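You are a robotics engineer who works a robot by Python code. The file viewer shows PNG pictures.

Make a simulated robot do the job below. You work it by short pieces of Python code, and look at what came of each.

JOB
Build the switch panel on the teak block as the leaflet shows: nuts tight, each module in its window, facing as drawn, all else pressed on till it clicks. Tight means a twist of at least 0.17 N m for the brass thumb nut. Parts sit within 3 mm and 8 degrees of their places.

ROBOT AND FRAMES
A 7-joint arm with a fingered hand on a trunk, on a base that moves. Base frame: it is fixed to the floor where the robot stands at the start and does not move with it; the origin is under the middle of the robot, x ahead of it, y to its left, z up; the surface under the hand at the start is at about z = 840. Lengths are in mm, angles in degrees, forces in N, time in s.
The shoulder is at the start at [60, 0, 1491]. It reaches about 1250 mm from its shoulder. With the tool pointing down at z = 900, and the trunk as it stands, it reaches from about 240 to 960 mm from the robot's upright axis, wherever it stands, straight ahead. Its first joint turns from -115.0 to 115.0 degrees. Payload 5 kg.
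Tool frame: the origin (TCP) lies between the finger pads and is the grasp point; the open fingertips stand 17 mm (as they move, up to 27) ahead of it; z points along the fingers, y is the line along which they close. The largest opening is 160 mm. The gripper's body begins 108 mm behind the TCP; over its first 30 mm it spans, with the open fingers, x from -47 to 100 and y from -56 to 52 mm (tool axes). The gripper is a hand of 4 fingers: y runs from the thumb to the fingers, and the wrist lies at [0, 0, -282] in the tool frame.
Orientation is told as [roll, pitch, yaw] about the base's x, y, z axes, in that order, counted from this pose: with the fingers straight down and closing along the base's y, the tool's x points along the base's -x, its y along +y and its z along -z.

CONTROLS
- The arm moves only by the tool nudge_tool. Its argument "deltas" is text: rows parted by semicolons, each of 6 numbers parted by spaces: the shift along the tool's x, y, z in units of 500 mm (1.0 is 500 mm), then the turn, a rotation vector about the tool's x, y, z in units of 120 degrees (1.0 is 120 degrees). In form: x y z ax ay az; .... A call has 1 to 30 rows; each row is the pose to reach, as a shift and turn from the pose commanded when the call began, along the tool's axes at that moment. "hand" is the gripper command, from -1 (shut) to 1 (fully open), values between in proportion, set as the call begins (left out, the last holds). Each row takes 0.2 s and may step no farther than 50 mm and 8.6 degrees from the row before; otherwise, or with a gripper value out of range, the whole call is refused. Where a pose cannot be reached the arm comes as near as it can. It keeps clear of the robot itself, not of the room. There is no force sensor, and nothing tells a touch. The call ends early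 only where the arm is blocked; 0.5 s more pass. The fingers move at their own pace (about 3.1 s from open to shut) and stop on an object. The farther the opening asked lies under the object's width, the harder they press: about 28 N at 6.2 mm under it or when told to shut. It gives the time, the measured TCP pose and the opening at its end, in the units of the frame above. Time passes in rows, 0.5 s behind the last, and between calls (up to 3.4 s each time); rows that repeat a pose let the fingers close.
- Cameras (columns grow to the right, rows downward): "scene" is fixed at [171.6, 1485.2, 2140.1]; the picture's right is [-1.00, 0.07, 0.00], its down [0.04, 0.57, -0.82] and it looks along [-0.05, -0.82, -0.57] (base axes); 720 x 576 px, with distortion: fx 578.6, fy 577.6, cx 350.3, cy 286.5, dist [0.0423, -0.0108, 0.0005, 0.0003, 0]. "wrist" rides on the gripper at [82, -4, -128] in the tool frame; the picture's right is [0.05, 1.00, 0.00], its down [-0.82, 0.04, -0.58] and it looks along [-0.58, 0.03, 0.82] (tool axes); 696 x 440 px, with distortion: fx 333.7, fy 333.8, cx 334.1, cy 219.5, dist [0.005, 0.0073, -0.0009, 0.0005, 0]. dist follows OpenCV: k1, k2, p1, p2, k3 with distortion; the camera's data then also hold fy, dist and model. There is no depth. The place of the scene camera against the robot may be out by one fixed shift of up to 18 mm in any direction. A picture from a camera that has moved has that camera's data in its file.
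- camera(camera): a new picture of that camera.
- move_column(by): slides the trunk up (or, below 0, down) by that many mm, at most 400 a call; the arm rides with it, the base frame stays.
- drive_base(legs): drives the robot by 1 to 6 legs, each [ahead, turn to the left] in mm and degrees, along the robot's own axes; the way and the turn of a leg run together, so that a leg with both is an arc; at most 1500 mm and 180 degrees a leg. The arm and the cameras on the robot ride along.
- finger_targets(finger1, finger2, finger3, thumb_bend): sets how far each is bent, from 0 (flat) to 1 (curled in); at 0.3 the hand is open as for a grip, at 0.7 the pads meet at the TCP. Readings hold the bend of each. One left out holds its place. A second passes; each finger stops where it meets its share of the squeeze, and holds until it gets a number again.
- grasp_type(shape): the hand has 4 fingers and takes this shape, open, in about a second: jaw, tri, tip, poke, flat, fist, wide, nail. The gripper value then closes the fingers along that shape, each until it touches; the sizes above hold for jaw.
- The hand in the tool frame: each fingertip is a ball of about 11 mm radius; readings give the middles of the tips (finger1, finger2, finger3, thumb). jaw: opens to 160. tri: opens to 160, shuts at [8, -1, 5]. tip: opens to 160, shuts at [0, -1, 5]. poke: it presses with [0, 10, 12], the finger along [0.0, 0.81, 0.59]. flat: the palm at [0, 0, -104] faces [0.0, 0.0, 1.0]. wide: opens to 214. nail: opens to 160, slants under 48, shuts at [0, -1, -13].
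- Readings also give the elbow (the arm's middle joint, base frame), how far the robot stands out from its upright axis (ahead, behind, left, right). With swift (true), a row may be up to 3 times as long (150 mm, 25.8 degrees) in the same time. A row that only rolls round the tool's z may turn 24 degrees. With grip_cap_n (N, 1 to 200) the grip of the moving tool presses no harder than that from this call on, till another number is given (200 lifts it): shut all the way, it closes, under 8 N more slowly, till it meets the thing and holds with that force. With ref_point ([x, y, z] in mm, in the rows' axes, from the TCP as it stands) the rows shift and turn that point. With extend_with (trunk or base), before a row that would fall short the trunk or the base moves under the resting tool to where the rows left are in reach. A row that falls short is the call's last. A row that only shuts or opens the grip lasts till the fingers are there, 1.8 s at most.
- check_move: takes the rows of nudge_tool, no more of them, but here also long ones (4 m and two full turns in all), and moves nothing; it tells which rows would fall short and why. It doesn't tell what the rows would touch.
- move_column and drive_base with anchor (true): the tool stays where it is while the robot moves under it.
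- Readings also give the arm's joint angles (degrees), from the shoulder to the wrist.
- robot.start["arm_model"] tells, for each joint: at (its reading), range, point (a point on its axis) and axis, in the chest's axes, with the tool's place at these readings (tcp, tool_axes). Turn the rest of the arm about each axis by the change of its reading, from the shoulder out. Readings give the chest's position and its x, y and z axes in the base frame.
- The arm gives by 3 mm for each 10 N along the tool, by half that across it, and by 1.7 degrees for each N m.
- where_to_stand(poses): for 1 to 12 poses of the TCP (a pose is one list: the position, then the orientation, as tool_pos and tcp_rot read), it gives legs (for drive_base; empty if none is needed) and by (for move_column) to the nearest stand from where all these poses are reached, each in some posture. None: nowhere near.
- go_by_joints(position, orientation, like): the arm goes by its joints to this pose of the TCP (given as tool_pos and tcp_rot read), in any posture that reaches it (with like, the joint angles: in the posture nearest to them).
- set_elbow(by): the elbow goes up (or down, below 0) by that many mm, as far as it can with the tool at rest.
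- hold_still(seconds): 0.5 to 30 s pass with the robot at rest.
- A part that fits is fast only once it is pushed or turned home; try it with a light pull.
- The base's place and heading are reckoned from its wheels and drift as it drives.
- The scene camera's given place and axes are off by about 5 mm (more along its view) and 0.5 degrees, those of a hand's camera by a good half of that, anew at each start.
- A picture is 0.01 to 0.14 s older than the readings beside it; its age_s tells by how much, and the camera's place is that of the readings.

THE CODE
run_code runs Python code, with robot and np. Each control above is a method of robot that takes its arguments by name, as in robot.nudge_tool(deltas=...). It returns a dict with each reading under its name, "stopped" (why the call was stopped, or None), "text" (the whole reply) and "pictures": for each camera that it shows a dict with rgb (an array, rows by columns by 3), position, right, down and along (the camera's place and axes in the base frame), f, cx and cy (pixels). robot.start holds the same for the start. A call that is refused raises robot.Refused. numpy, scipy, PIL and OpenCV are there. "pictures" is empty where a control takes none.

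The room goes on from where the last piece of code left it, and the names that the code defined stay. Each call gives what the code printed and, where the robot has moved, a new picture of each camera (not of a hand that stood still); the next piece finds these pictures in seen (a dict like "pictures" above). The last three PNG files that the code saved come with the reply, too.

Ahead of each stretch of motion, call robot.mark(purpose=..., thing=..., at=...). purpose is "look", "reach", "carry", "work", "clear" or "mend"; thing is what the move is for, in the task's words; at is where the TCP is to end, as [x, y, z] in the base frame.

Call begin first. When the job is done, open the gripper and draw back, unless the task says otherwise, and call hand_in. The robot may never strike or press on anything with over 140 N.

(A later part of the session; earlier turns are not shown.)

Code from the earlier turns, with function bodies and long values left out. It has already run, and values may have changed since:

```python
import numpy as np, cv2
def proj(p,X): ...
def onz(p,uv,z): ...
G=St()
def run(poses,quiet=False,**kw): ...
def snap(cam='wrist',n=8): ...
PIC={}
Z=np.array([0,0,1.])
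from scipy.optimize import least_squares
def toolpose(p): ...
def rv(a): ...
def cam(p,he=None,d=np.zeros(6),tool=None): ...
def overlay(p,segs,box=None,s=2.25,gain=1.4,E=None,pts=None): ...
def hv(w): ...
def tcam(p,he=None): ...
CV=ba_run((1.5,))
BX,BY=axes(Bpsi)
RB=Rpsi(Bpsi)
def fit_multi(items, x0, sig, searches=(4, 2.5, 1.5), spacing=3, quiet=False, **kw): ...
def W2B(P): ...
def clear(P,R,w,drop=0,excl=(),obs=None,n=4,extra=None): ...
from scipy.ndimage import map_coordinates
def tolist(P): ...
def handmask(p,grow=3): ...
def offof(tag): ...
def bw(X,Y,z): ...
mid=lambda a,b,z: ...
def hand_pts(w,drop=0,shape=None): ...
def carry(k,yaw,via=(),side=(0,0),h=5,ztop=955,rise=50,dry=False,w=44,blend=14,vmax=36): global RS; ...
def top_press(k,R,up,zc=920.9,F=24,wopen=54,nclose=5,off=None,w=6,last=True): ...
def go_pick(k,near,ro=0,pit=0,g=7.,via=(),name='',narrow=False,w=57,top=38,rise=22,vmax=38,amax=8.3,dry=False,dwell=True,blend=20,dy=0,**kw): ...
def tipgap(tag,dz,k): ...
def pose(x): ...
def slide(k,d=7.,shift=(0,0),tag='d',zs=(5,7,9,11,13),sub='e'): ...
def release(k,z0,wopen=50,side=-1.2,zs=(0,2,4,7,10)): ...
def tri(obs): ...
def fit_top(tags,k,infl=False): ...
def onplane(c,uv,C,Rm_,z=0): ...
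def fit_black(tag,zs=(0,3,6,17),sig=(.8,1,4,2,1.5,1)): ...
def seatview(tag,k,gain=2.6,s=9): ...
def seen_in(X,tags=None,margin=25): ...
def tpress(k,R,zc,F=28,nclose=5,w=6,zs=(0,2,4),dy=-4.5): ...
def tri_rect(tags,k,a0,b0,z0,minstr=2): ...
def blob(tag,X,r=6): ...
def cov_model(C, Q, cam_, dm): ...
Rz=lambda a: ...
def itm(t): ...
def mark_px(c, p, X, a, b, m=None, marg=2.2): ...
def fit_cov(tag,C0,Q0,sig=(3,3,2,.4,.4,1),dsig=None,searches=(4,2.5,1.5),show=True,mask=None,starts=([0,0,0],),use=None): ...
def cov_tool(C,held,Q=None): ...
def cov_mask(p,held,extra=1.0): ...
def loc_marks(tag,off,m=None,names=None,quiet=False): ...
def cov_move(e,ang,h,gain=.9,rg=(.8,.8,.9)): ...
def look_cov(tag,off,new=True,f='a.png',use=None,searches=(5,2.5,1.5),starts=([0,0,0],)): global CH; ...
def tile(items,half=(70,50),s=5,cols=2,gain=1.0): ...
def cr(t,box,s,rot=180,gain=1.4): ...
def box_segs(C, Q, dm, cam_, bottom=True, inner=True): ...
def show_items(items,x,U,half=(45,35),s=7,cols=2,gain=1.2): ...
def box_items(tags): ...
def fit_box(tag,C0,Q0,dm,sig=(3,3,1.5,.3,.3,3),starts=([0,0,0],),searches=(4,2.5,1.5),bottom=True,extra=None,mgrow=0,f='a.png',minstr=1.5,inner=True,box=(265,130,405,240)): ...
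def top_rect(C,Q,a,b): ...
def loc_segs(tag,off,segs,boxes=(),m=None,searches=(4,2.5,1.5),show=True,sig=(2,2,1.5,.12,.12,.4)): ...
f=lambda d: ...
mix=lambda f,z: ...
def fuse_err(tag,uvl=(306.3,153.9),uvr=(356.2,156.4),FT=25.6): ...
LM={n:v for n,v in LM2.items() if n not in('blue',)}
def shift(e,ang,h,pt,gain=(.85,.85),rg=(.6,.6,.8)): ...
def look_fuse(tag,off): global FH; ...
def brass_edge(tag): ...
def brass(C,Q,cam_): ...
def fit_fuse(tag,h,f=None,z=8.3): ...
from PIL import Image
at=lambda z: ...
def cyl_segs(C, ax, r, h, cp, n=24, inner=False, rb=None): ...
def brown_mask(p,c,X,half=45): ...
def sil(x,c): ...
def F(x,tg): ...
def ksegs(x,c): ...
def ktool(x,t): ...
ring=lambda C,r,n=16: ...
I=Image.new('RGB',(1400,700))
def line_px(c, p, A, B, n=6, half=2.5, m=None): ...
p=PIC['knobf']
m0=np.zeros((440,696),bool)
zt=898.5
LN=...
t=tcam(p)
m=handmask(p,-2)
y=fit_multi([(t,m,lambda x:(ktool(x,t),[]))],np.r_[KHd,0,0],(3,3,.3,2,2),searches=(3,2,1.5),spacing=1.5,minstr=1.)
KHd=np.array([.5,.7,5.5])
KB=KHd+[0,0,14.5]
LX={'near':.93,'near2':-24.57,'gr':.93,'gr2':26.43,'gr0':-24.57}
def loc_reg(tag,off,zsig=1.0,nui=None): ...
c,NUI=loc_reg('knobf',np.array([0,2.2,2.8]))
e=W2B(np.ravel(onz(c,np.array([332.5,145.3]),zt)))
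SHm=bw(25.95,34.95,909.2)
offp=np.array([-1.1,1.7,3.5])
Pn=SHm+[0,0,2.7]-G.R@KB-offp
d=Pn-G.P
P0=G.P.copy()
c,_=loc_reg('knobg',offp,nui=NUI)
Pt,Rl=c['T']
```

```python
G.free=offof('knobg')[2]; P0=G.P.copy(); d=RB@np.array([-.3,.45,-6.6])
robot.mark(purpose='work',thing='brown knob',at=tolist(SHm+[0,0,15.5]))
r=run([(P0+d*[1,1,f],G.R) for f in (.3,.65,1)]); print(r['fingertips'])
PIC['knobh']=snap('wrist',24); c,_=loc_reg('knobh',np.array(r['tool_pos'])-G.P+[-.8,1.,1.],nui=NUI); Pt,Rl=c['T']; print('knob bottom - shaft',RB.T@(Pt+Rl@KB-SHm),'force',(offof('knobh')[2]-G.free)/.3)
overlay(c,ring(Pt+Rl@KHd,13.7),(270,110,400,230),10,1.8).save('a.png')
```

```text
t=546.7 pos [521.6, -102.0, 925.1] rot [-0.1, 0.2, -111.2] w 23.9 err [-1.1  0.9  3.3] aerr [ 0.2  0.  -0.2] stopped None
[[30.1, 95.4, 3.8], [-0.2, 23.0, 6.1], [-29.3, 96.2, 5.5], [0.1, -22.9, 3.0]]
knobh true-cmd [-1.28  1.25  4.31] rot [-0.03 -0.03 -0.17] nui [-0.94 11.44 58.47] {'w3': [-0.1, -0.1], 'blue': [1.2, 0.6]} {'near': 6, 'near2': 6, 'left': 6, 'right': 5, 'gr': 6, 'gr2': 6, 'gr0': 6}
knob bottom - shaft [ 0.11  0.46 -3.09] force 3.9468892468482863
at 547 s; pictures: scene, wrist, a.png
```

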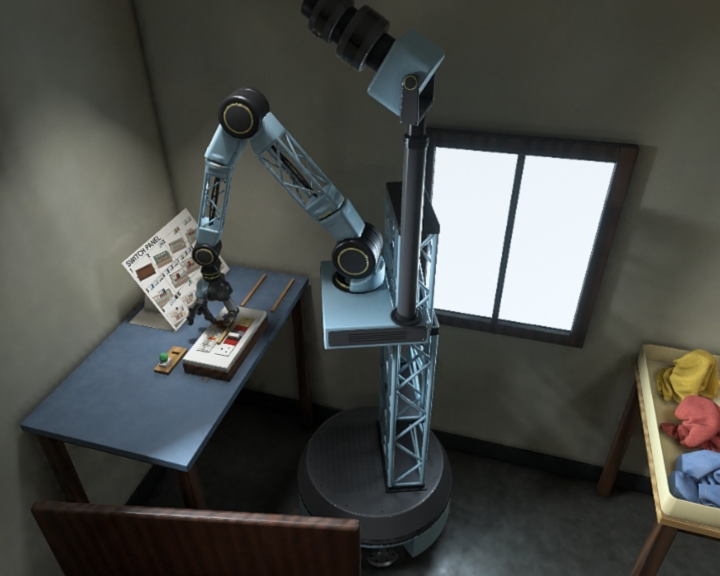

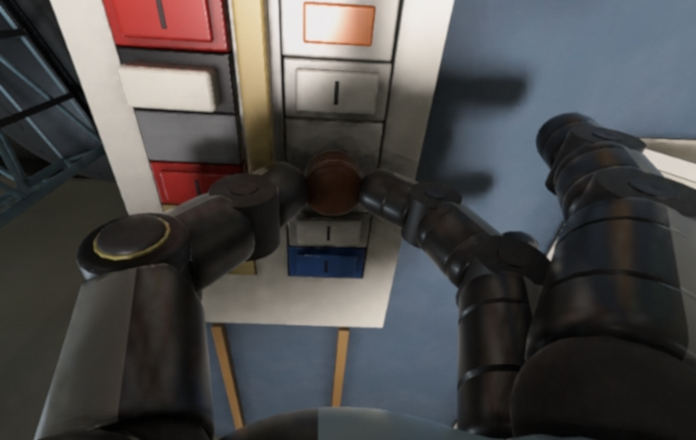

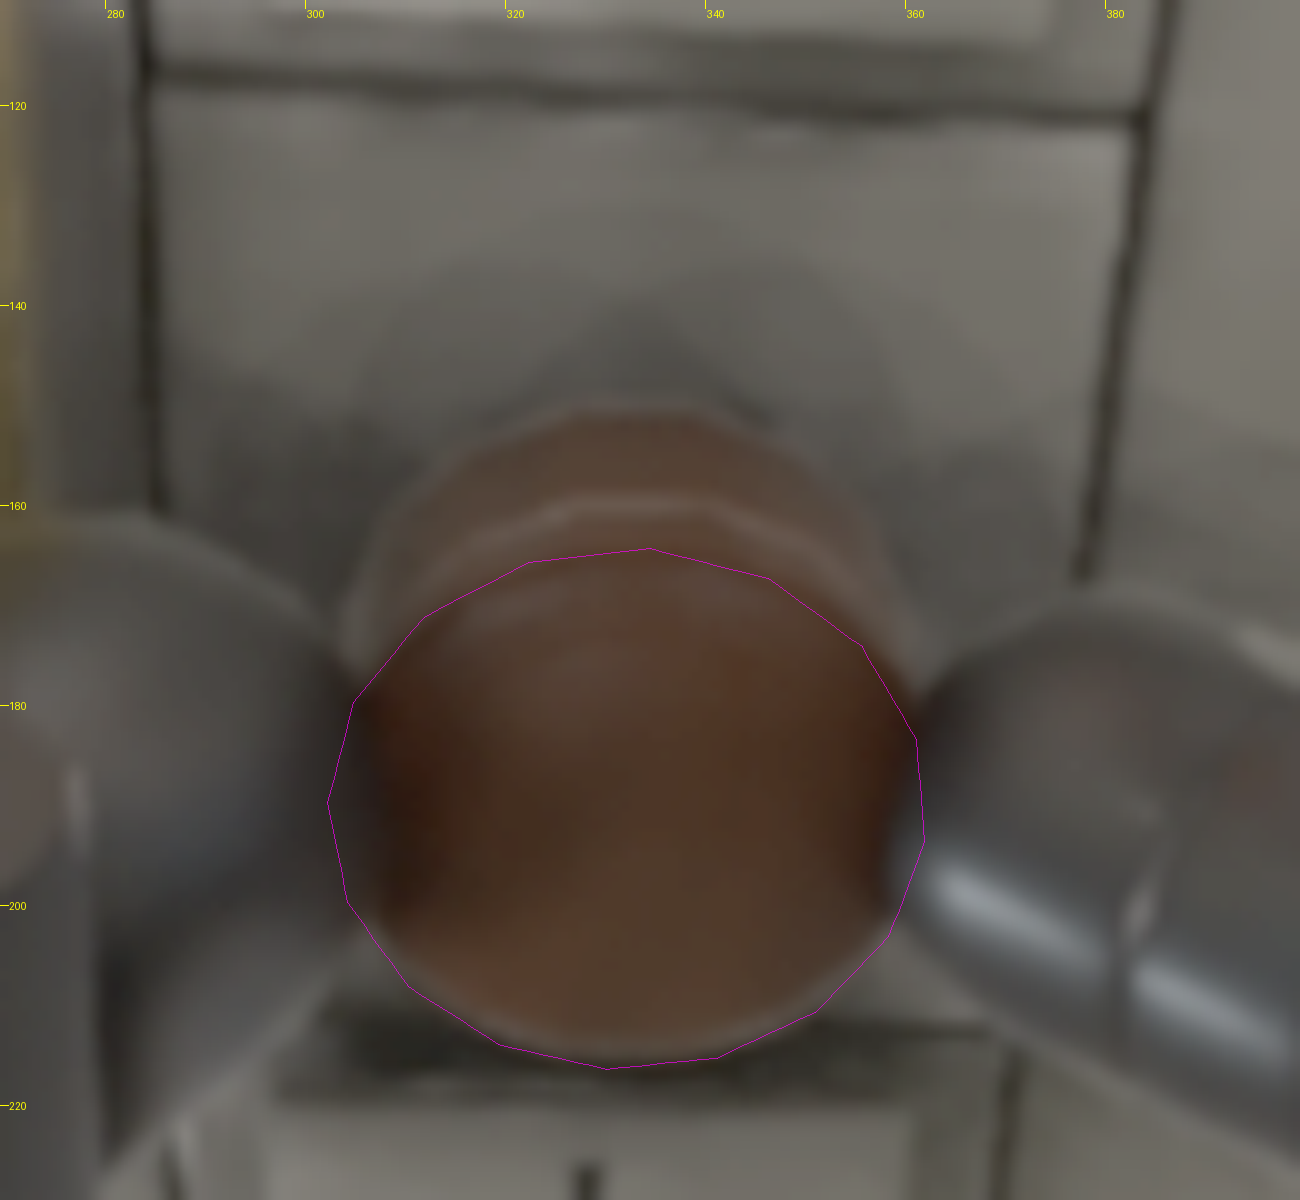

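```python
import matplotlib; matplotlib.use('Agg'); import matplotlib.pyplot as plt
fig,ax=plt.subplots(2,2,figsize=(14,9))
for t in ['knobf','knobg','knobh']:
    f=PIC[t]['rgbf']; ch=(f[...,0]-f[...,2])/(f.sum(2)/3+5); g=f.mean(2)
    ax[0,0].plot(np.arange(144,172),ch[144:172,328:338].mean(1),'.-',label=t); ax[0,1].plot(np.arange(144,172),g[144:172,328:338].mean(1),'.-')
    ax[1,0].plot(np.arange(204,222),ch[204:222,328:338].mean(1),'.-'); ax[1,1].plot(np.arange(300,366),ch[203:206,300:366].mean(0),'.-')
ax[0,0].legend(); [a.grid() for a in ax.ravel()]; fig.savefig('a.png',dpi=90); plt.close(fig)
I=Image.new('RGB',(1400,1000))
for i,t in enumerate(['knobg','knobh']): I.paste(overlay(CV[t],[],(230,135,370,235),5,2.4),(700*i,0)); I.paste(overlay(CV[t],[],(330,135,470,235),5,2.4),(700*i,500))
I.save('b.png')
print(clear(*CV['knobh']['T'],27,excl=('knob','shaft')))
```

```text
Traceback (most recent call last):
  File "code380", line 1, in <module>
    import matplotlib; matplotlib.use('Agg'); import matplotlib.pyplot as plt
    ^^^^^^^^^^^^^^^^^
ModuleNotFoundError: No module named 'matplotlib'
at 547 s; pictures: none, as the robot has not moved
```

```python
np.set_printoptions(linewidth=200)
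for t in ['knobf','knobg','knobh']:
    f=PIC[t]['rgbf']; ch=(f[...,0]-f[...,2])/(f.sum(2)/3+5); g=f.mean(2)
    print(t); print(np.round(ch[146:168,328:338].mean(1),2)); print(np.round(g[146:168,328:338].mean(1),0)); print(np.round(g[208:220,328:338].mean(1),0),np.round(ch[208:220,328:338].mean(1),2))
I=Image.new('RGB',(1400,1000))
for i,t in enumerate(['knobg','knobh']): I.paste(overlay(CV[t],[],(220,135,360,235),5,2.4),(700*i,0)); I.paste(overlay(CV[t],[],(320,135,460,235),5,2.4),(700*i,500))
I.save('b.png')
print(clear(*CV['knobh']['T'],27,excl=('knob','shaft')))
```

```text
knobf
[0.15 0.15 0.16 0.19 0.23 0.28 0.39 0.51 0.54 0.55 0.56 0.58 0.56 0.51 0.53 0.59 0.63 0.67 0.76 0.72 0.61 0.58]
[41. 38. 39. 43. 54. 62. 53. 44. 44. 44. 44. 44. 48. 55. 52. 45. 42. 38. 29. 26. 27. 27.]
[21. 21. 22. 23. 23. 24. 34. 60. 83. 85. 65. 41.] [0.84 0.83 0.8  0.75 0.71 0.64 0.42 0.23 0.15 0.13 0.12 0.05]
knobg
[0.14 0.14 0.15 0.17 0.22 0.3  0.46 0.59 0.62 0.62 0.63 0.63 0.59 0.52 0.53 0.6  0.65 0.71 0.78 0.71 0.63 0.6 ]
[38. 38. 38. 38. 40. 40. 33. 28. 29. 29. 30. 30. 34. 40. 39. 34. 32. 29. 25. 25. 27. 27.]
[21. 21. 22. 22. 22. 23. 28. 41. 51. 53. 54. 51.] [0.85 0.85 0.84 0.82 0.8  0.75 0.55 0.33 0.21 0.17 0.15 0.14]
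knobh
[0.14 0.15 0.16 0.19 0.25 0.4  0.58 0.64 0.65 0.66 0.67 0.69 0.69 0.57 0.48 0.55 0.66 0.71 0.79 0.88 0.8  0.71]
[32. 31. 30. 32. 33. 27. 22. 23. 23. 24. 25. 25. 26. 33. 39. 33. 27. 27. 25. 22. 22. 24.]
[21. 21. 22. 22. 23. 25. 27. 23. 13. 11. 17. 21.] [0.81 0.8  0.78 0.75 0.71 0.61 0.48 0.41 0.42 0.34 0.23 0.21]
[(3.0, 'cover', 'th'), (11.2, 'reg', 'f2'), (16.8, 'grey', 'th'), (16.8, 'red2', 'th')]
at 547 s; pictures: b.png
```

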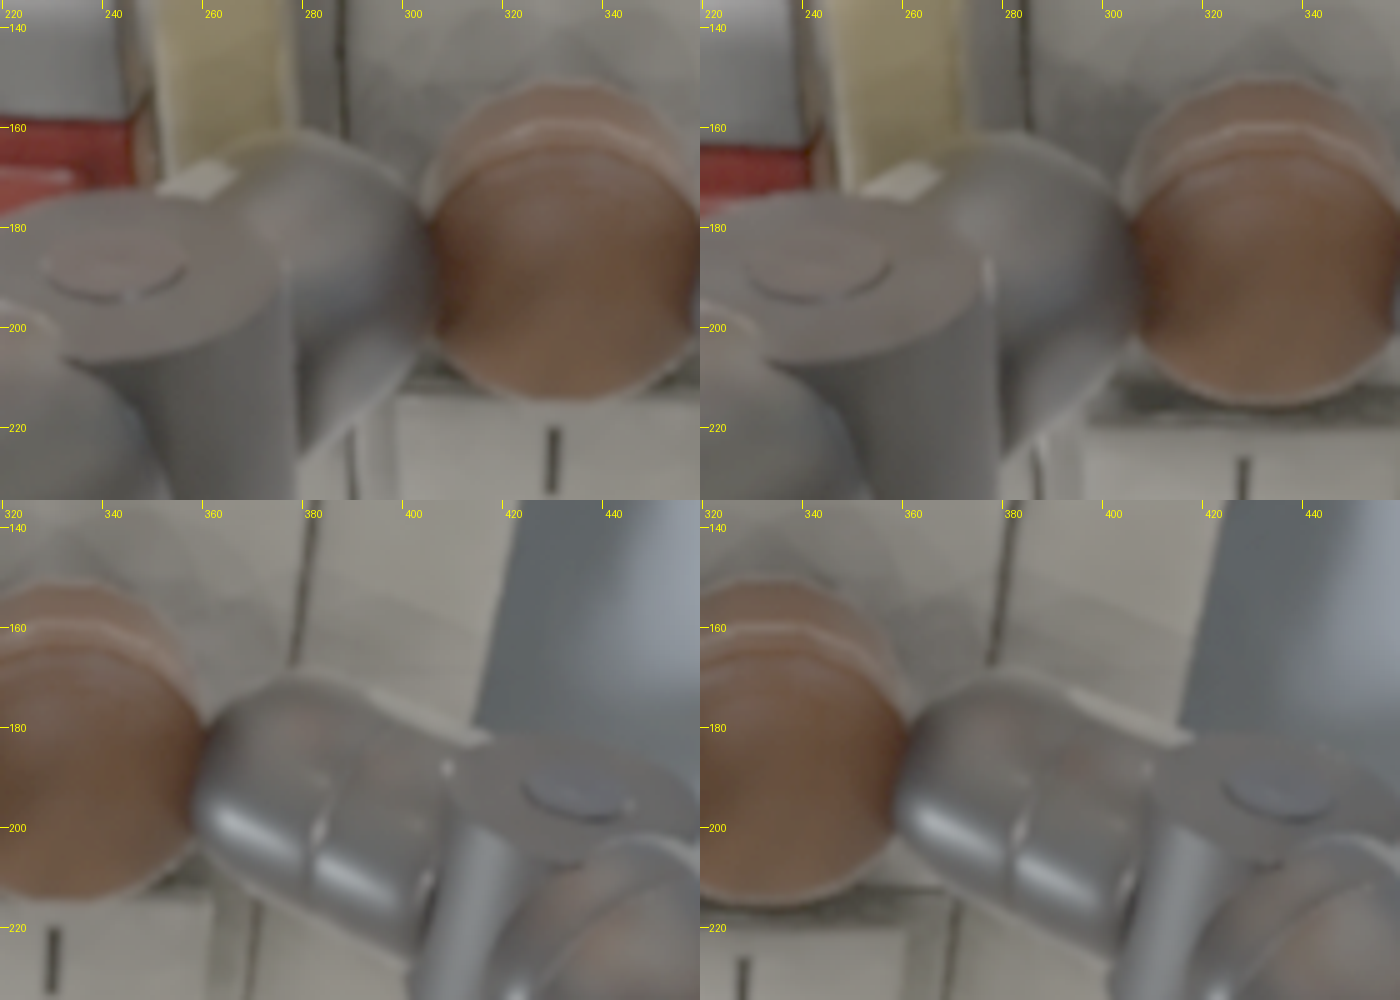

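```python
P0=G.P.copy(); d=RB@np.array([-.7,-.2,-3.])
r=run([(P0+d*[1,1,f],G.R) for f in (.4,1)]); print(r['fingertips'])
PIC['knobi']=snap('wrist',24); c,_=loc_reg('knobi',np.array(r['tool_pos'])-G.P+[-.4,.6,1.],nui=NUI); Pt,Rl=c['T']; print('knob bottom - shaft',RB.T@(Pt+Rl@KB-SHm),'force',(offof('knobi')[2]-G.free)/.3)
overlay(c,ring(Pt+Rl@KHd,13.7),(270,110,400,230),10,1.8).save('a.png')
for t in ['knobi']:
    f=PIC[t]['rgbf']; ch=(f[...,0]-f[...,2])/(f.sum(2)/3+5); g=f.mean(2)
    print(t); print(np.round(ch[146:168,328:338].mean(1),2)); print(np.round(g[146:168,328:338].mean(1),0)); print(np.round(g[208:220,328:338].mean(1),0),np.round(ch[208:220,328:338].mean(1),2))
```

```text
t=547.2 pos [522.6, -101.2, 923.8] rot [-0.2, 0.3, -111.1] w 24.0 err [-0.2  1.   5. ] aerr [ 0.4  0.1 -0.1] stopped None
[[30.1, 95.4, 3.8], [-0.2, 23.0, 6.1], [-29.3, 96.2, 5.5], [0.1, -22.9, 3.0]]
knobi true-cmd [-1.23  0.92  6.18] rot [-0.02 -0.03 -0.27] nui [-0.94 11.44 58.47] {'w3': [-0.0, -0.0], 'blue': [1.4, 0.3]} {'near': 6, 'near2': 6, 'left': 6, 'right': 5, 'gr': 6, 'gr2': 6, 'gr0': 6}
knob bottom - shaft [-0.26  0.41 -4.22] force 10.192930360644823
knobi
[0.14 0.14 0.14 0.16 0.21 0.28 0.44 0.61 0.64 0.65 0.65 0.66 0.67 0.55 0.46 0.52 0.63 0.67 0.75 0.85 0.8  0.73]
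[33. 32. 32. 31. 32. 32. 26. 22. 22. 23. 24. 24. 25. 32. 39. 33. 28. 27. 26. 22. 23. 24.]
[22. 22. 22. 22. 22. 23. 27. 29. 23. 15. 13. 16.] [0.84 0.83 0.81 0.79 0.75 0.68 0.55 0.41 0.37 0.35 0.28 0.22]
at 547 s; pictures: scene, wrist, a.png
```

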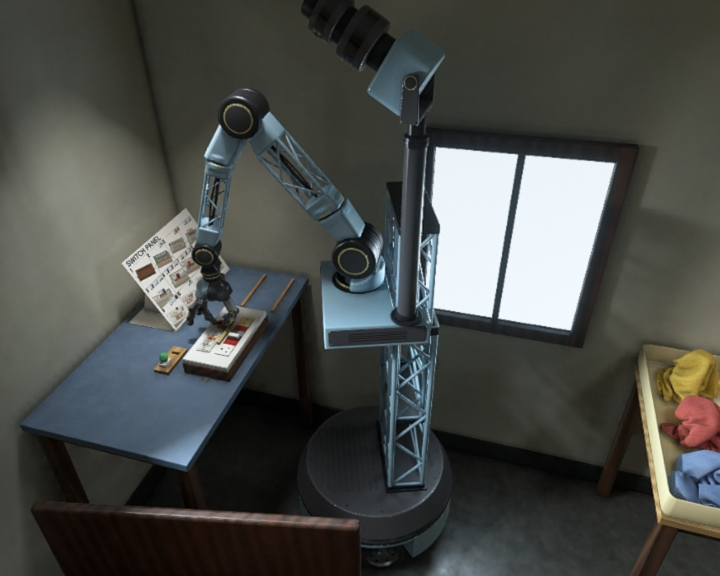

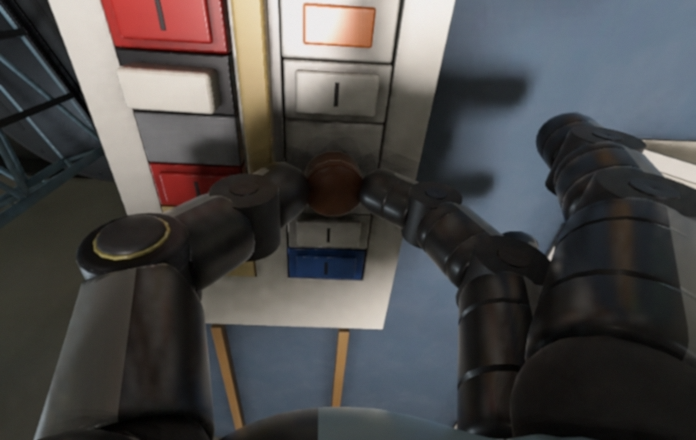

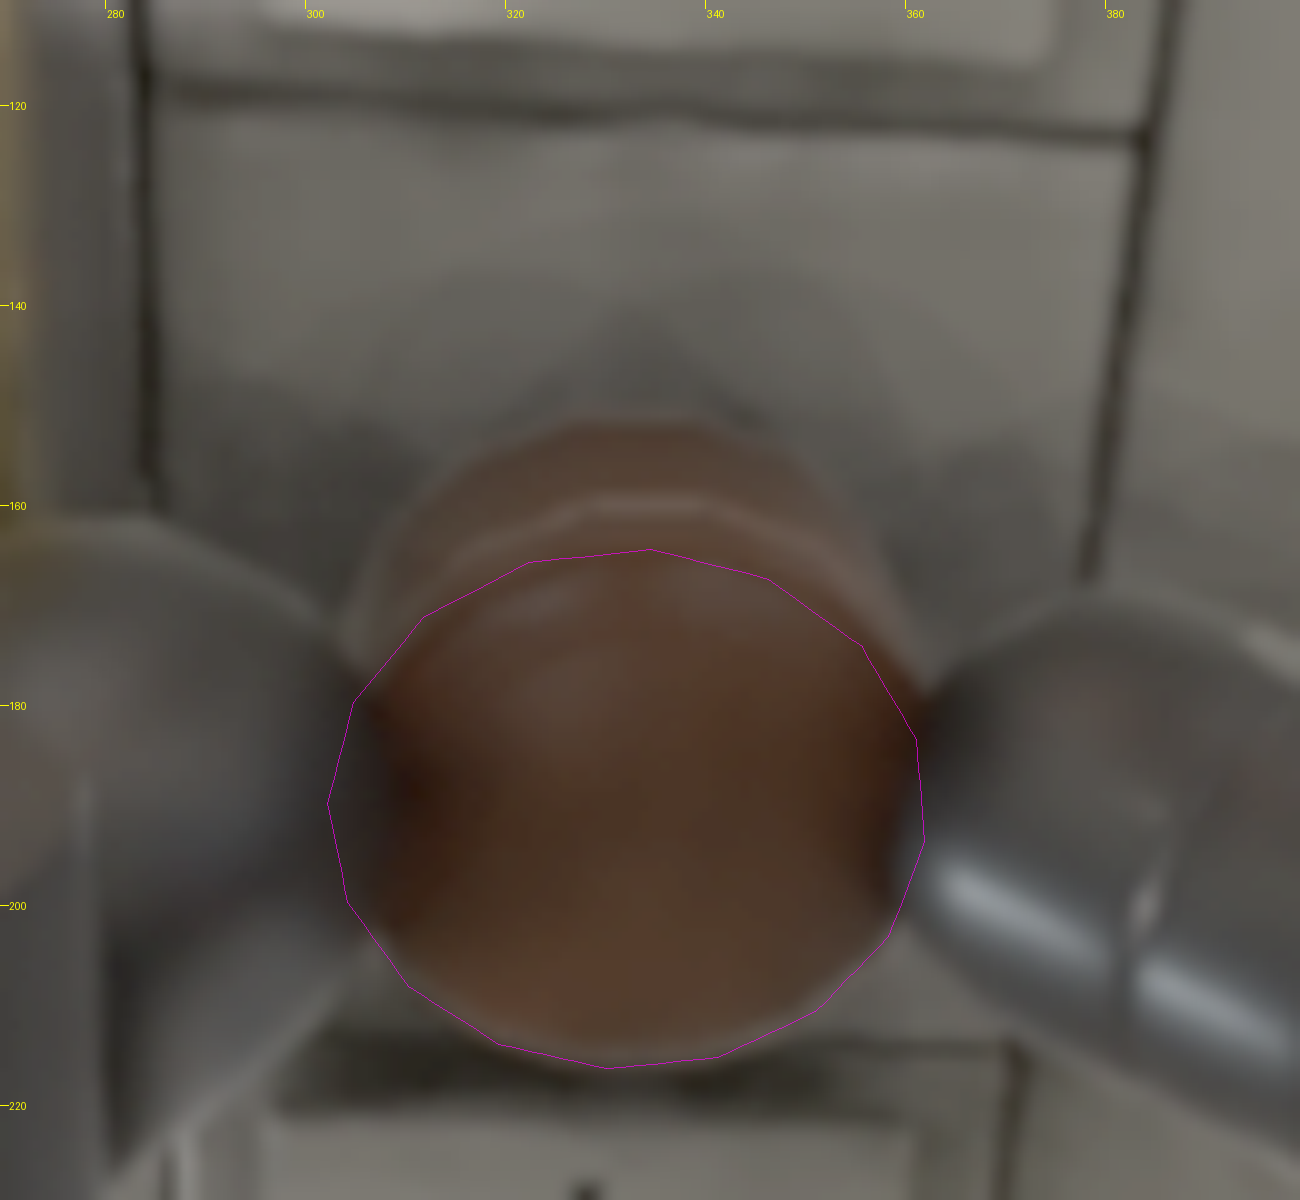

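```python
off=np.array([-1.2,1.0,2.0])
Pr=np.r_[(SHm+2.8*BY-off)[:2],944.5-off[2]]; P0=G.P.copy(); dxy=np.r_[(Pr-P0)[:2],0]
robot.mark(purpose='clear',thing='brown knob',at=tolist(Pr+off))
ps=[(P0+[0,0,2.8],G.R),(P0+[0,0,5],G.R),(P0+[0,0,12],G.R),(P0+[0,0,19]+.4*dxy,G.R),(Pr,G.R)]
r=run(ps,hand=hv(36)); print(r['fingertips'])
PIC['knobr']=snap('wrist',24); c,_=loc_reg('knobr',np.array(r['tool_pos'])-G.P+[-.6,.6,1.],nui=NUI)
def kw(x,c): return cyl_segs(bw(x[0],x[1],x[2]),rv(RB@[x[3],x[4],0])@Z,13.6,14.3,c['position'])
m=handmask(PIC['knobr'],0)
x=fit_multi([(c,m,lambda x:(kw(x,c),[]))],[25.95,34.95,919.3,0,0],(.5,.5,3,3,3),searches=(3,2,1.5),spacing=1.5,minstr=1.)
overlay(c,kw(x,c),(270,95,400,215),10,1.8,E=G.E[0]).save('a.png')
```

```text
t=548.6 pos [524.1, -102.6, 944.1] rot [0.0, 0.2, -111.1] w 35.7 err [-1.6  0.5  1.6] aerr [ 0.2 -0.1 -0.1] stopped None
[[30.3, 119.6, -10.7], [0.7, 28.8, 6.9], [-30.1, 120.1, -10.2], [0.2, -31.1, 4.0]]
knobr true-cmd [-1.72  1.14  2.42] rot [-0.02 -0.03 -0.18] nui [-0.94 11.44 58.47] {'w3': [-0.2, -7.6], 'blue': [1.1, 0.7]} {'near': 6, 'near2': 6, 'left': 6, 'right': 4, 'gr': 6, 'gr2': 6, 'gr0': 6}
fit [ 25.67  35.17 921.79  -3.15   3.53] n [29] med [0.45] sd [0.38 0.12 0.56 1.14 2.2 ]
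at 549 s; pictures: scene, wrist, a.png
```

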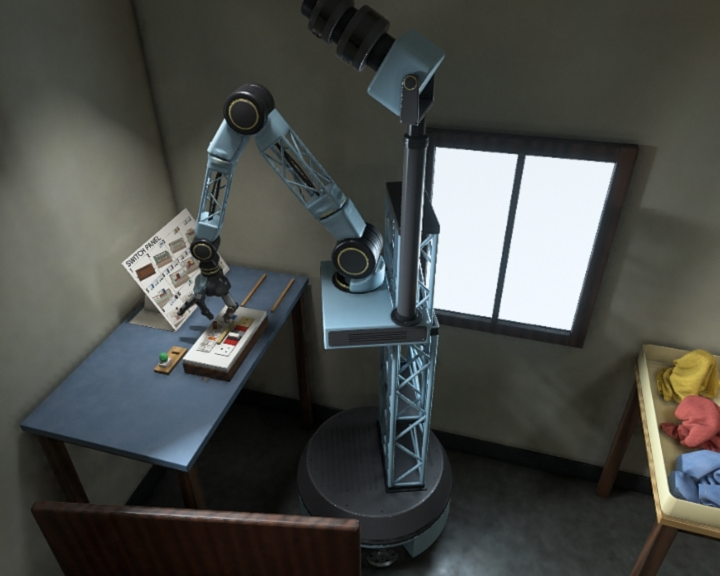

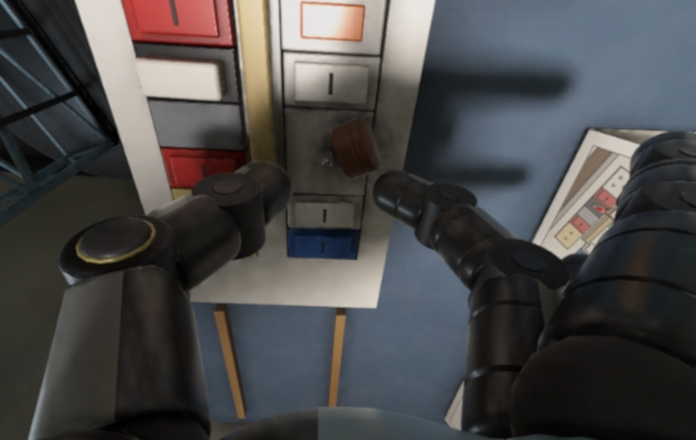

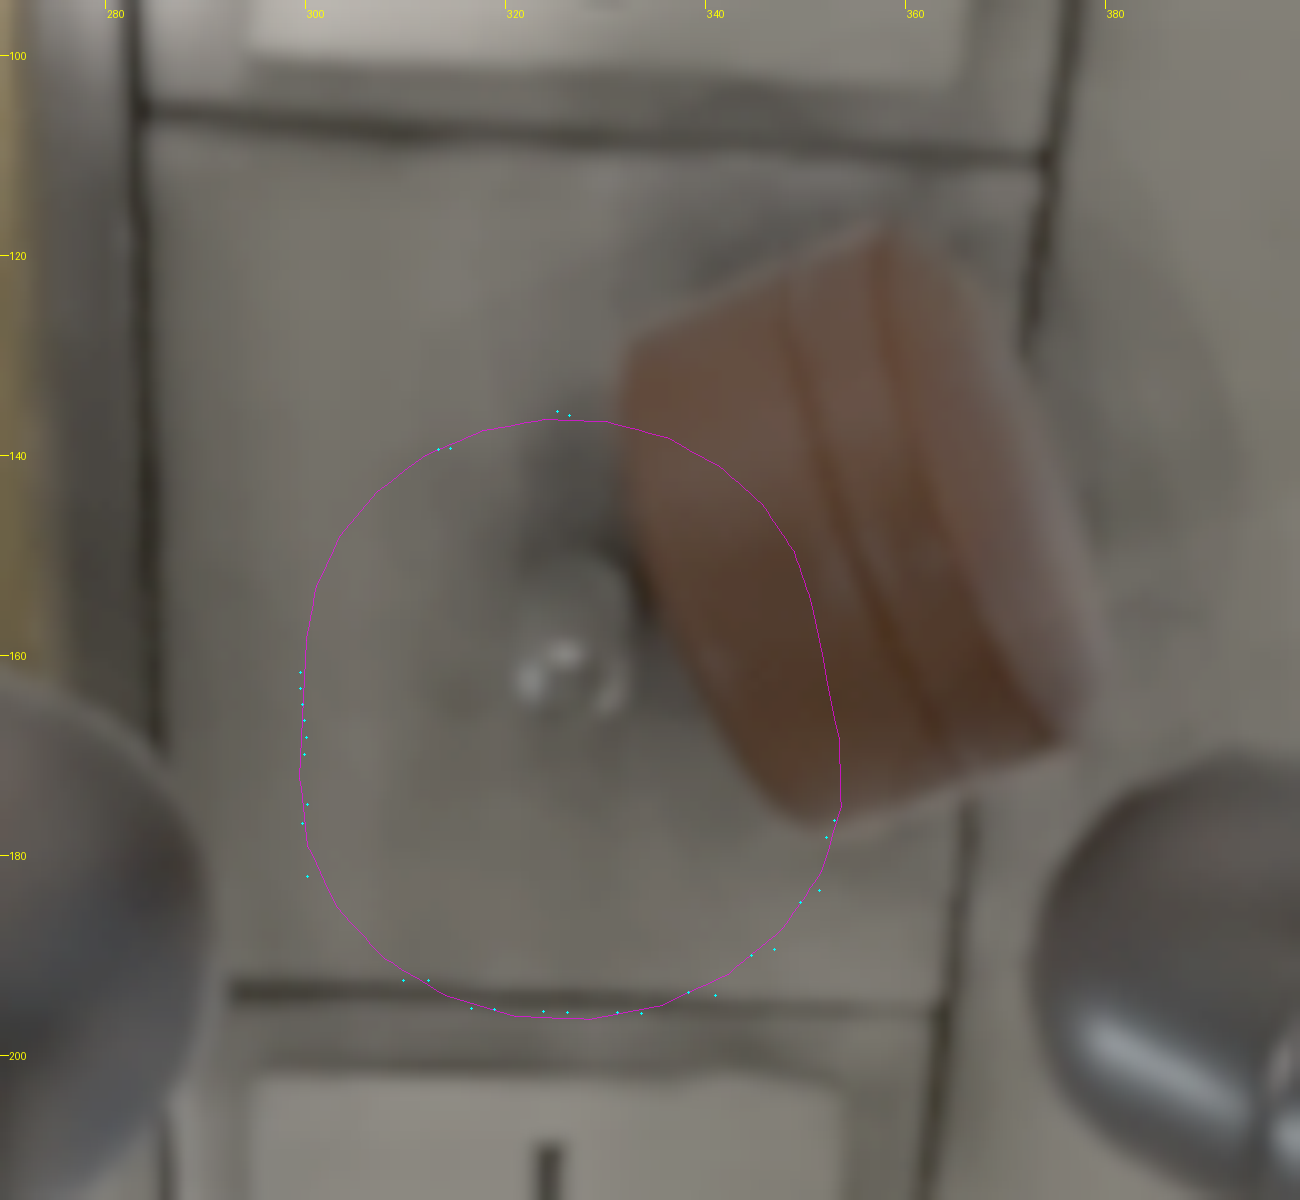

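```python
PIC['knobs']=snap('wrist',40)
LMs=dict(LM); c,_=loc_reg('knobs',offof('knobr'),nui=NUI)
print(np.abs(PIC['knobs']['rgbf']-PIC['knobr']['rgbf'])[110:185,325:385].mean())
overlay(c,[],(305,105,395,190),14,2.2).save('a.png')
overlay(c,ring(SHm,2.8)+ring(SHm-[0,0,10.7],2.8),(305,135,350,180),28,2.4).save('b.png')
s=snap('scene',24); PIC['sceneK']=s; overlay(s,[],(195,295,275,360),16,1.3).save('c.png')
```

```text
knobs true-cmd [-1.72  1.13  2.37] rot [-0.02 -0.02 -0.18] nui [-0.94 11.44 58.47] {'w3': [-0.2, -7.6], 'blue': [1.1, 0.8]} {'near': 6, 'near2': 6, 'left': 6, 'right': 4, 'gr': 6, 'gr2': 6, 'gr0': 6}
0.5691753
at 549 s; pictures: a.png, b.png, c.png
```

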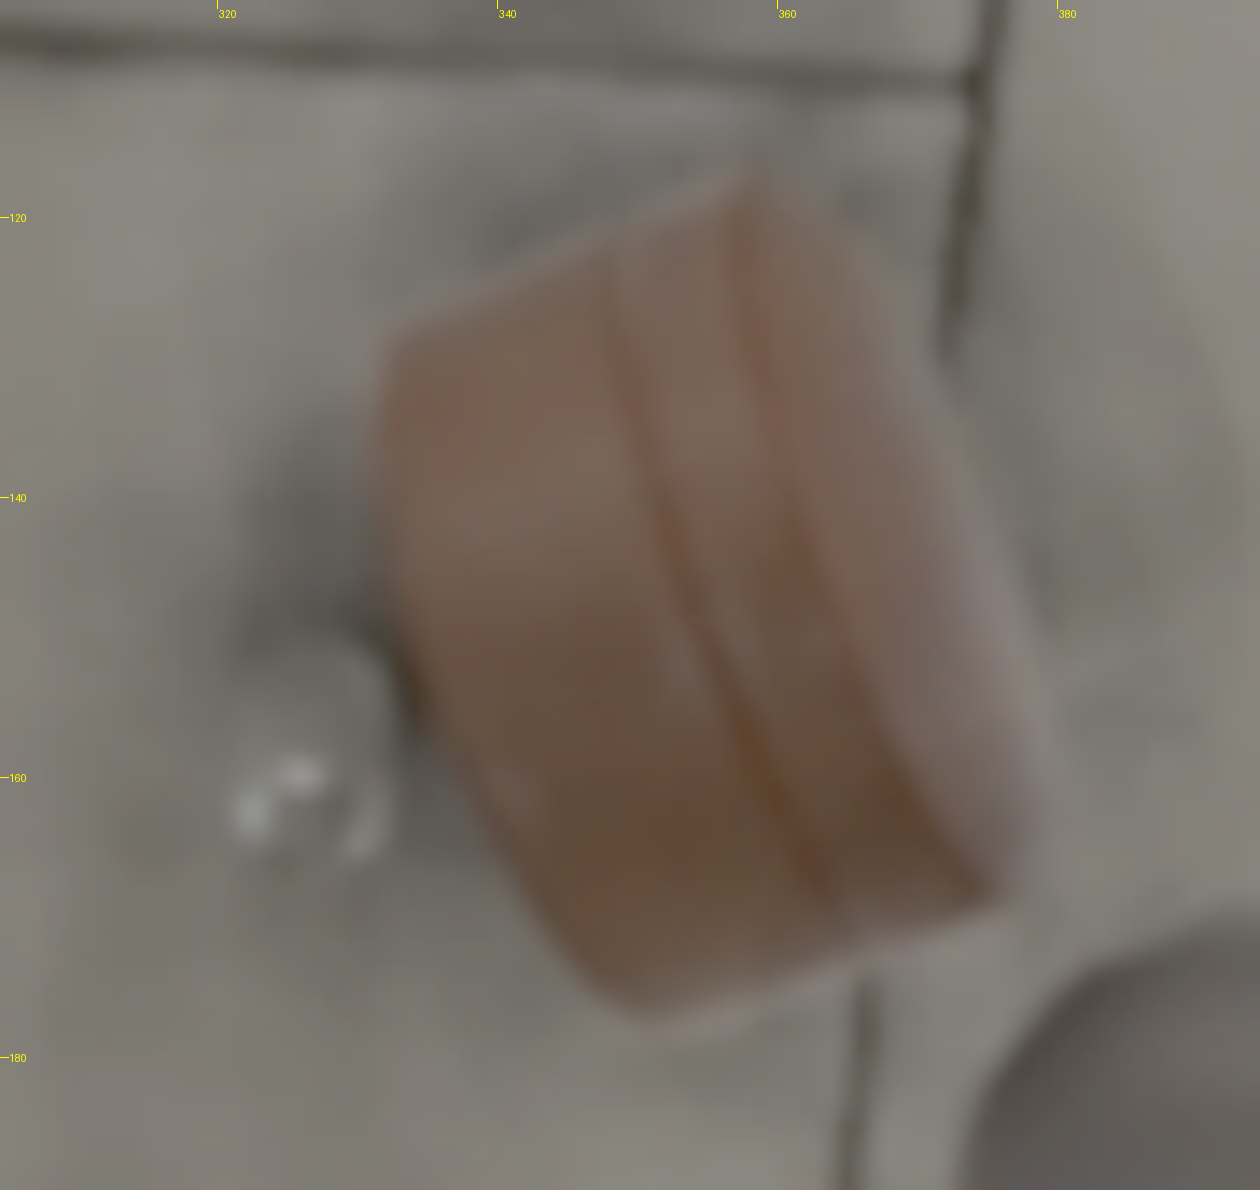

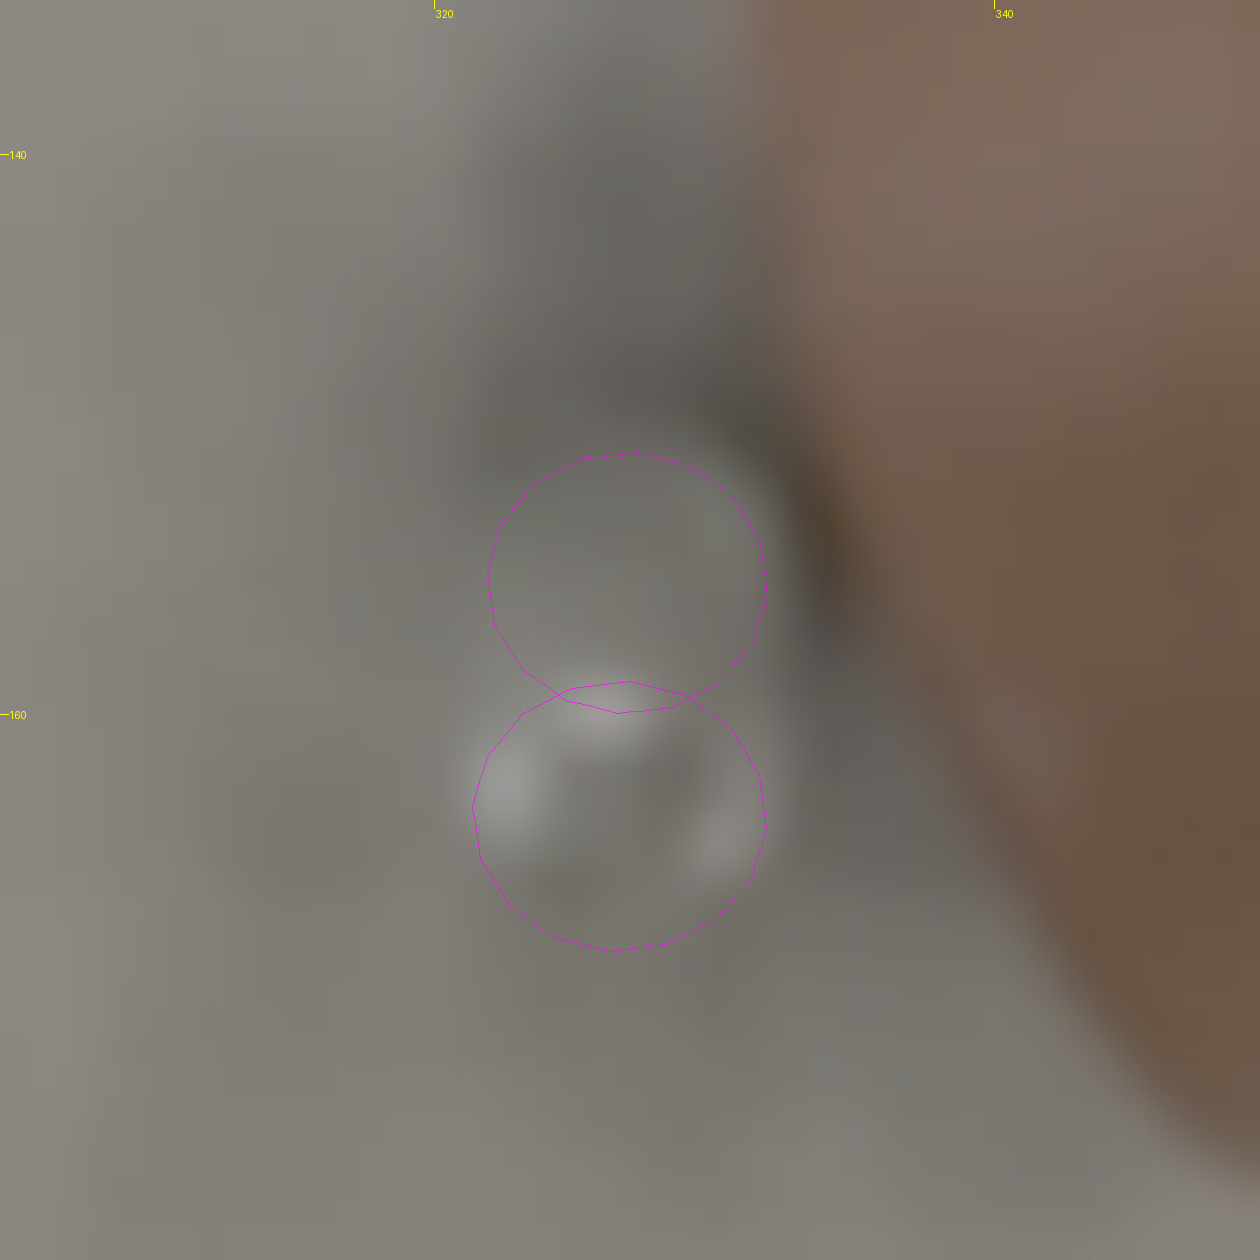

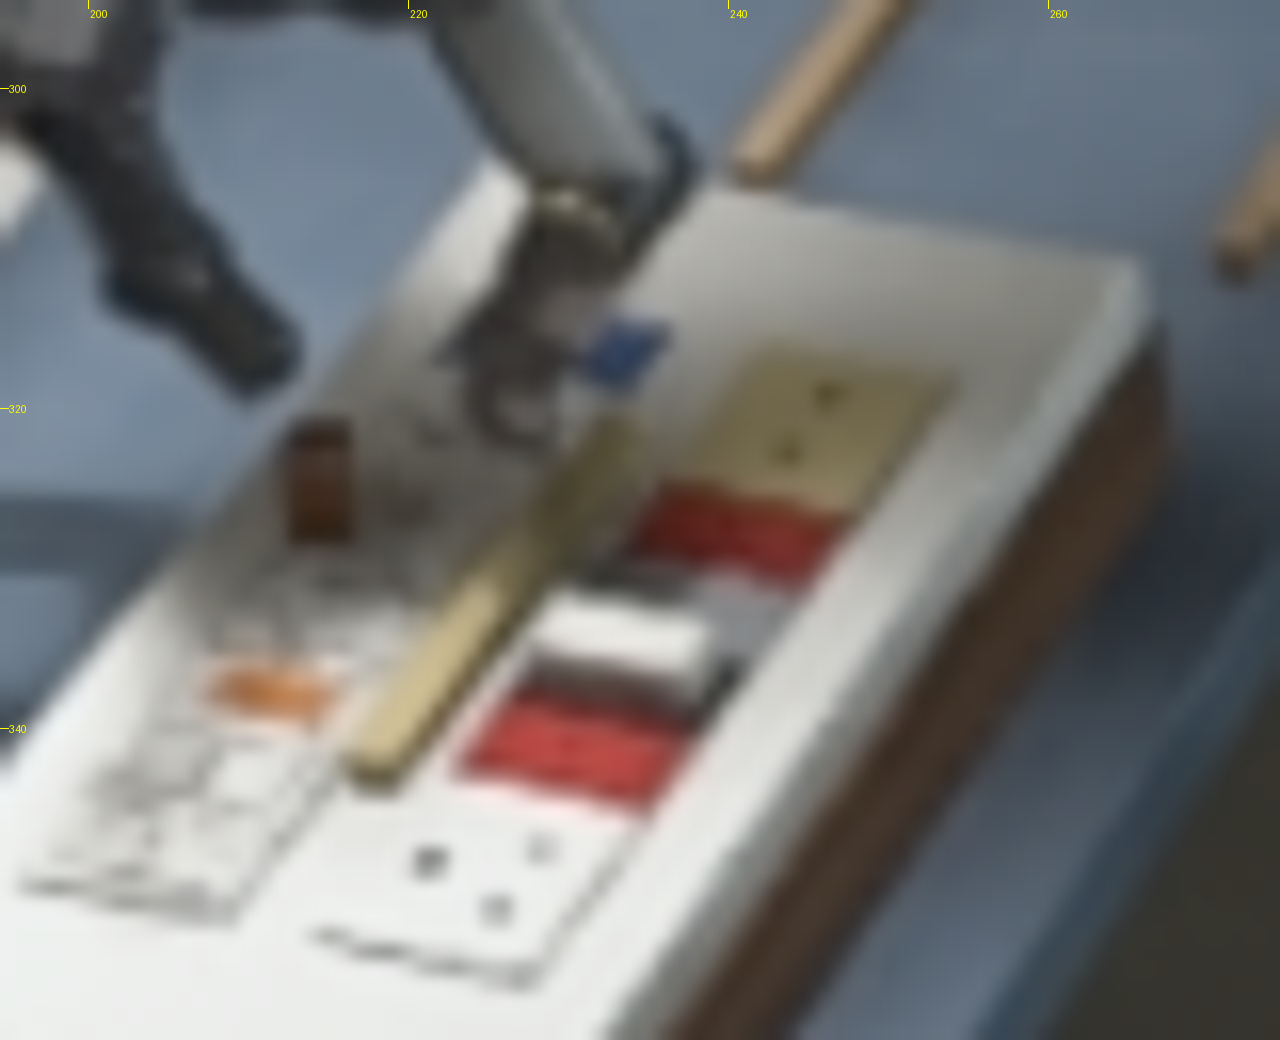

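```python
def lying(x,c,inner=True):
    a=np.radians(x[2]); ax=np.cos(a)*BY-np.sin(a)*BX; C=bw(x[0],x[1],898.5+x[3]*.985)
    return cyl_segs(C+ax*x[4]/2,ax,x[3],x[4],c['position'],n=32,inner=inner)
m=handmask(PIC['knobs'],0)
for st in ([20,50,20,13.7,15],[19,51,26,13.7,15]):
    x=fit_multi([(c,m,lambda x:(lying(x,c),[]))],st,(3,3,6,1,2),searches=(5,3,2,1.5),spacing=1.,minstr=.6)
overlay(c,lying(x,c),(305,105,395,190),14,2.2,E=G.E[0]).save('a.png')
```

```text
fit [20.24 50.11 24.39 14.06 14.98] n [29] med [0.2] sd [1.27 2.72 0.78 0.04 2.  ]
fit [20.82 51.93 26.09 13.23 15.  ] n [33] med [0.16] sd [1.36 2.67 0.94 0.04 2.  ]
at 549 s; pictures: a.png
```

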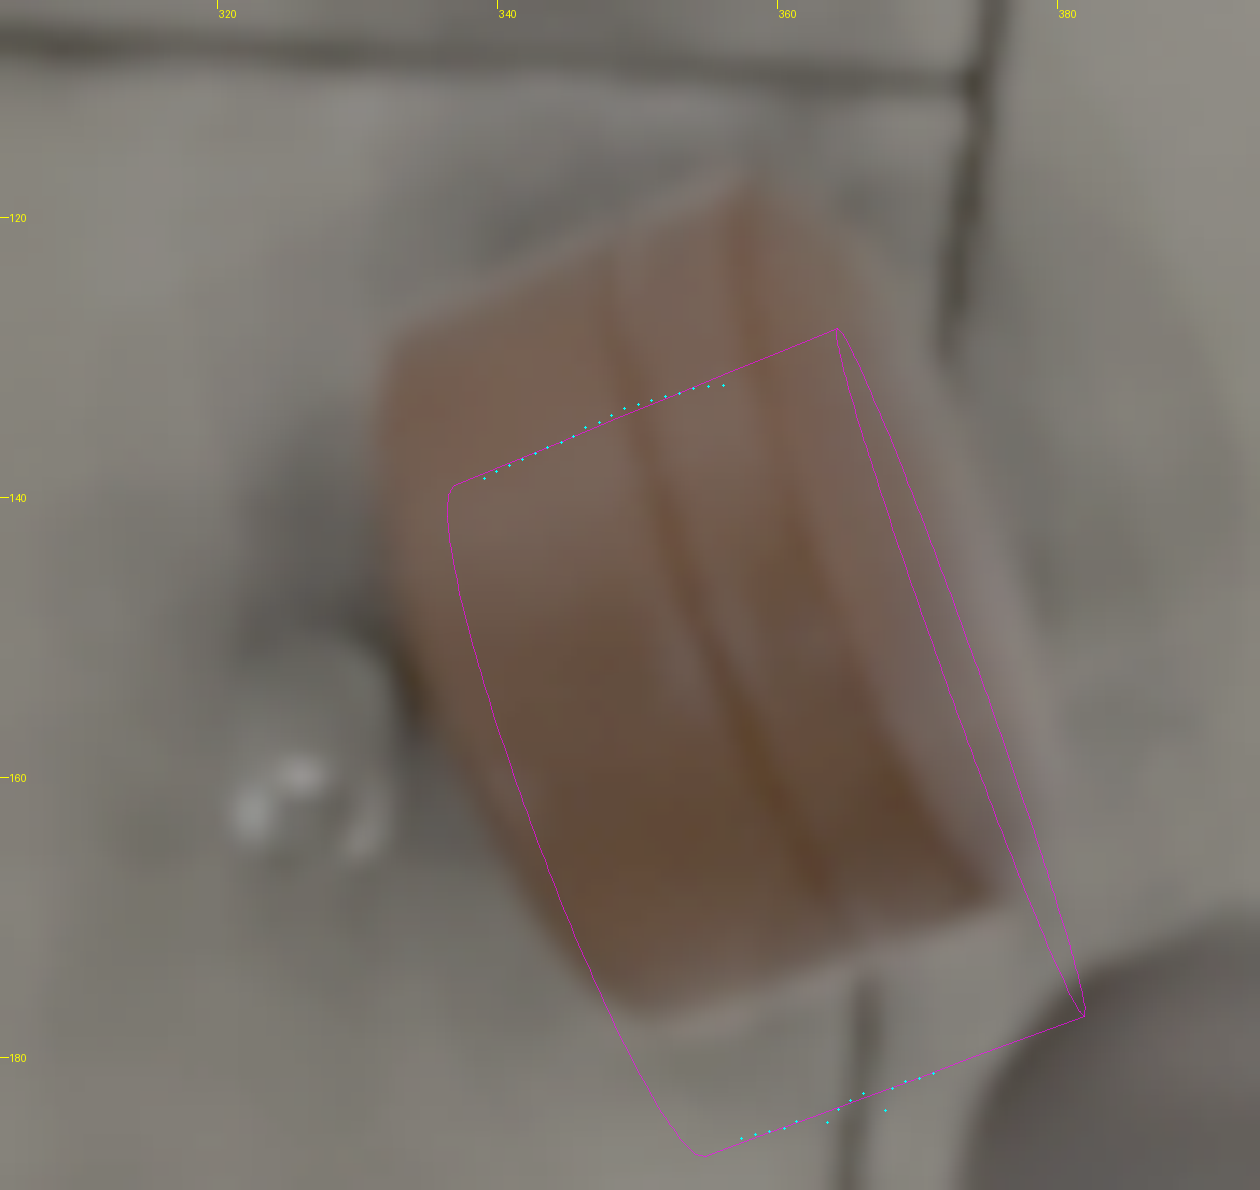

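```python
Ub=np.array([(332.7,128.3),(331.0,135),(331.2,143),(333.5,152),(337,160),(341.5,168.5),(346,174.5),(350.5,177.8)])
Ut=np.array([(358,117.3),(358.0,125),(359.5,135),(362.3,146),(365.8,155),(370,162),(375.5,168.8),(364,119),(369,126),(373,134),(377.5,146),(380,156),(379.5,164)])
Us=np.array([(334,127.3),(345,122.8),(356,117.6),(355,176.6),(365,172.6),(374,169.8)])
def kaxis(az,el): a=np.radians(az); e=np.radians(el); return (np.cos(a)*BY-np.sin(a)*BX)*np.cos(e)+np.sin(e)*Z
def circ(C,ax,r,n=120):
    u=np.cross(ax,Z+[.01,0,0]); u/=np.linalg.norm(u); v=np.cross(ax,u); a=np.linspace(0,2*np.pi,n+1); return C+r*(np.cos(a)[:,None]*u+np.sin(a)[:,None]*v)
def d2poly(U,P):
    A=P[:-1][None]; B=P[1:][None]; q=U[:,None]; t=np.clip(((q-A)*(B-A)).sum(2)/((B-A)**2).sum(2),0,1); return np.linalg.norm(A+t[...,None]*(B-A)-q,axis=2).min(1)
def kl(x):
    ax=kaxis(x[2],x[5]); Cb=bw(x[0],x[1],898.5+x[3]*np.cos(np.radians(x[5]))+x[6]); return Cb,ax
def F(x):
    Cb,ax=kl(x); S=cyl_segs(Cb+ax*x[4],ax,x[3],x[4],c['position'])[-2:]
    ds=np.minimum(*[d2poly(Us,proj(c,np.array([A+(A-B)*.2,B+(B-A)*.2]))) for A,B in S])
    return np.r_[d2poly(Ub,proj(c,circ(Cb,ax,x[3]))),d2poly(Ut,proj(c,circ(Cb+ax*x[4],ax,x[3]))),ds,x[6]/.2]
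o=least_squares(F,[19,42,24,13.7,15,10,0]); x=o.x; print(x,np.round(o.fun,1)); Cb,ax=kl(x); print(W2B(Cb),W2B(Cb+ax*x[4]),'shaft top to bottom face',(SHm-Cb)@ax)
S=lambda P:list(zip(P[:-1],P[1:]))
overlay(c,S(circ(Cb,ax,x[3],36))+S(circ(Cb+ax*x[4],ax,x[3],36)),(305,105,395,190),14,2.2).save('a.png')
```

```text
[18.07 43.52 30.26 13.44 14.24 11.39 -0.  ] [ 0.   0.1  0.4  0.3  0.2  0.3  0.2  0.2  0.4  0.5  0.4  0.1  0.3  0.   0.5  0.3  0.2  0.   0.3  0.6  0.4  0.   0.2  0.2  0.1  0.4  0.1 -0. ]
[ 18.07  43.52 911.68] [ 11.04  55.57 914.49] shaft top to bottom face -11.63513598562064
at 549 s; pictures: a.png
```

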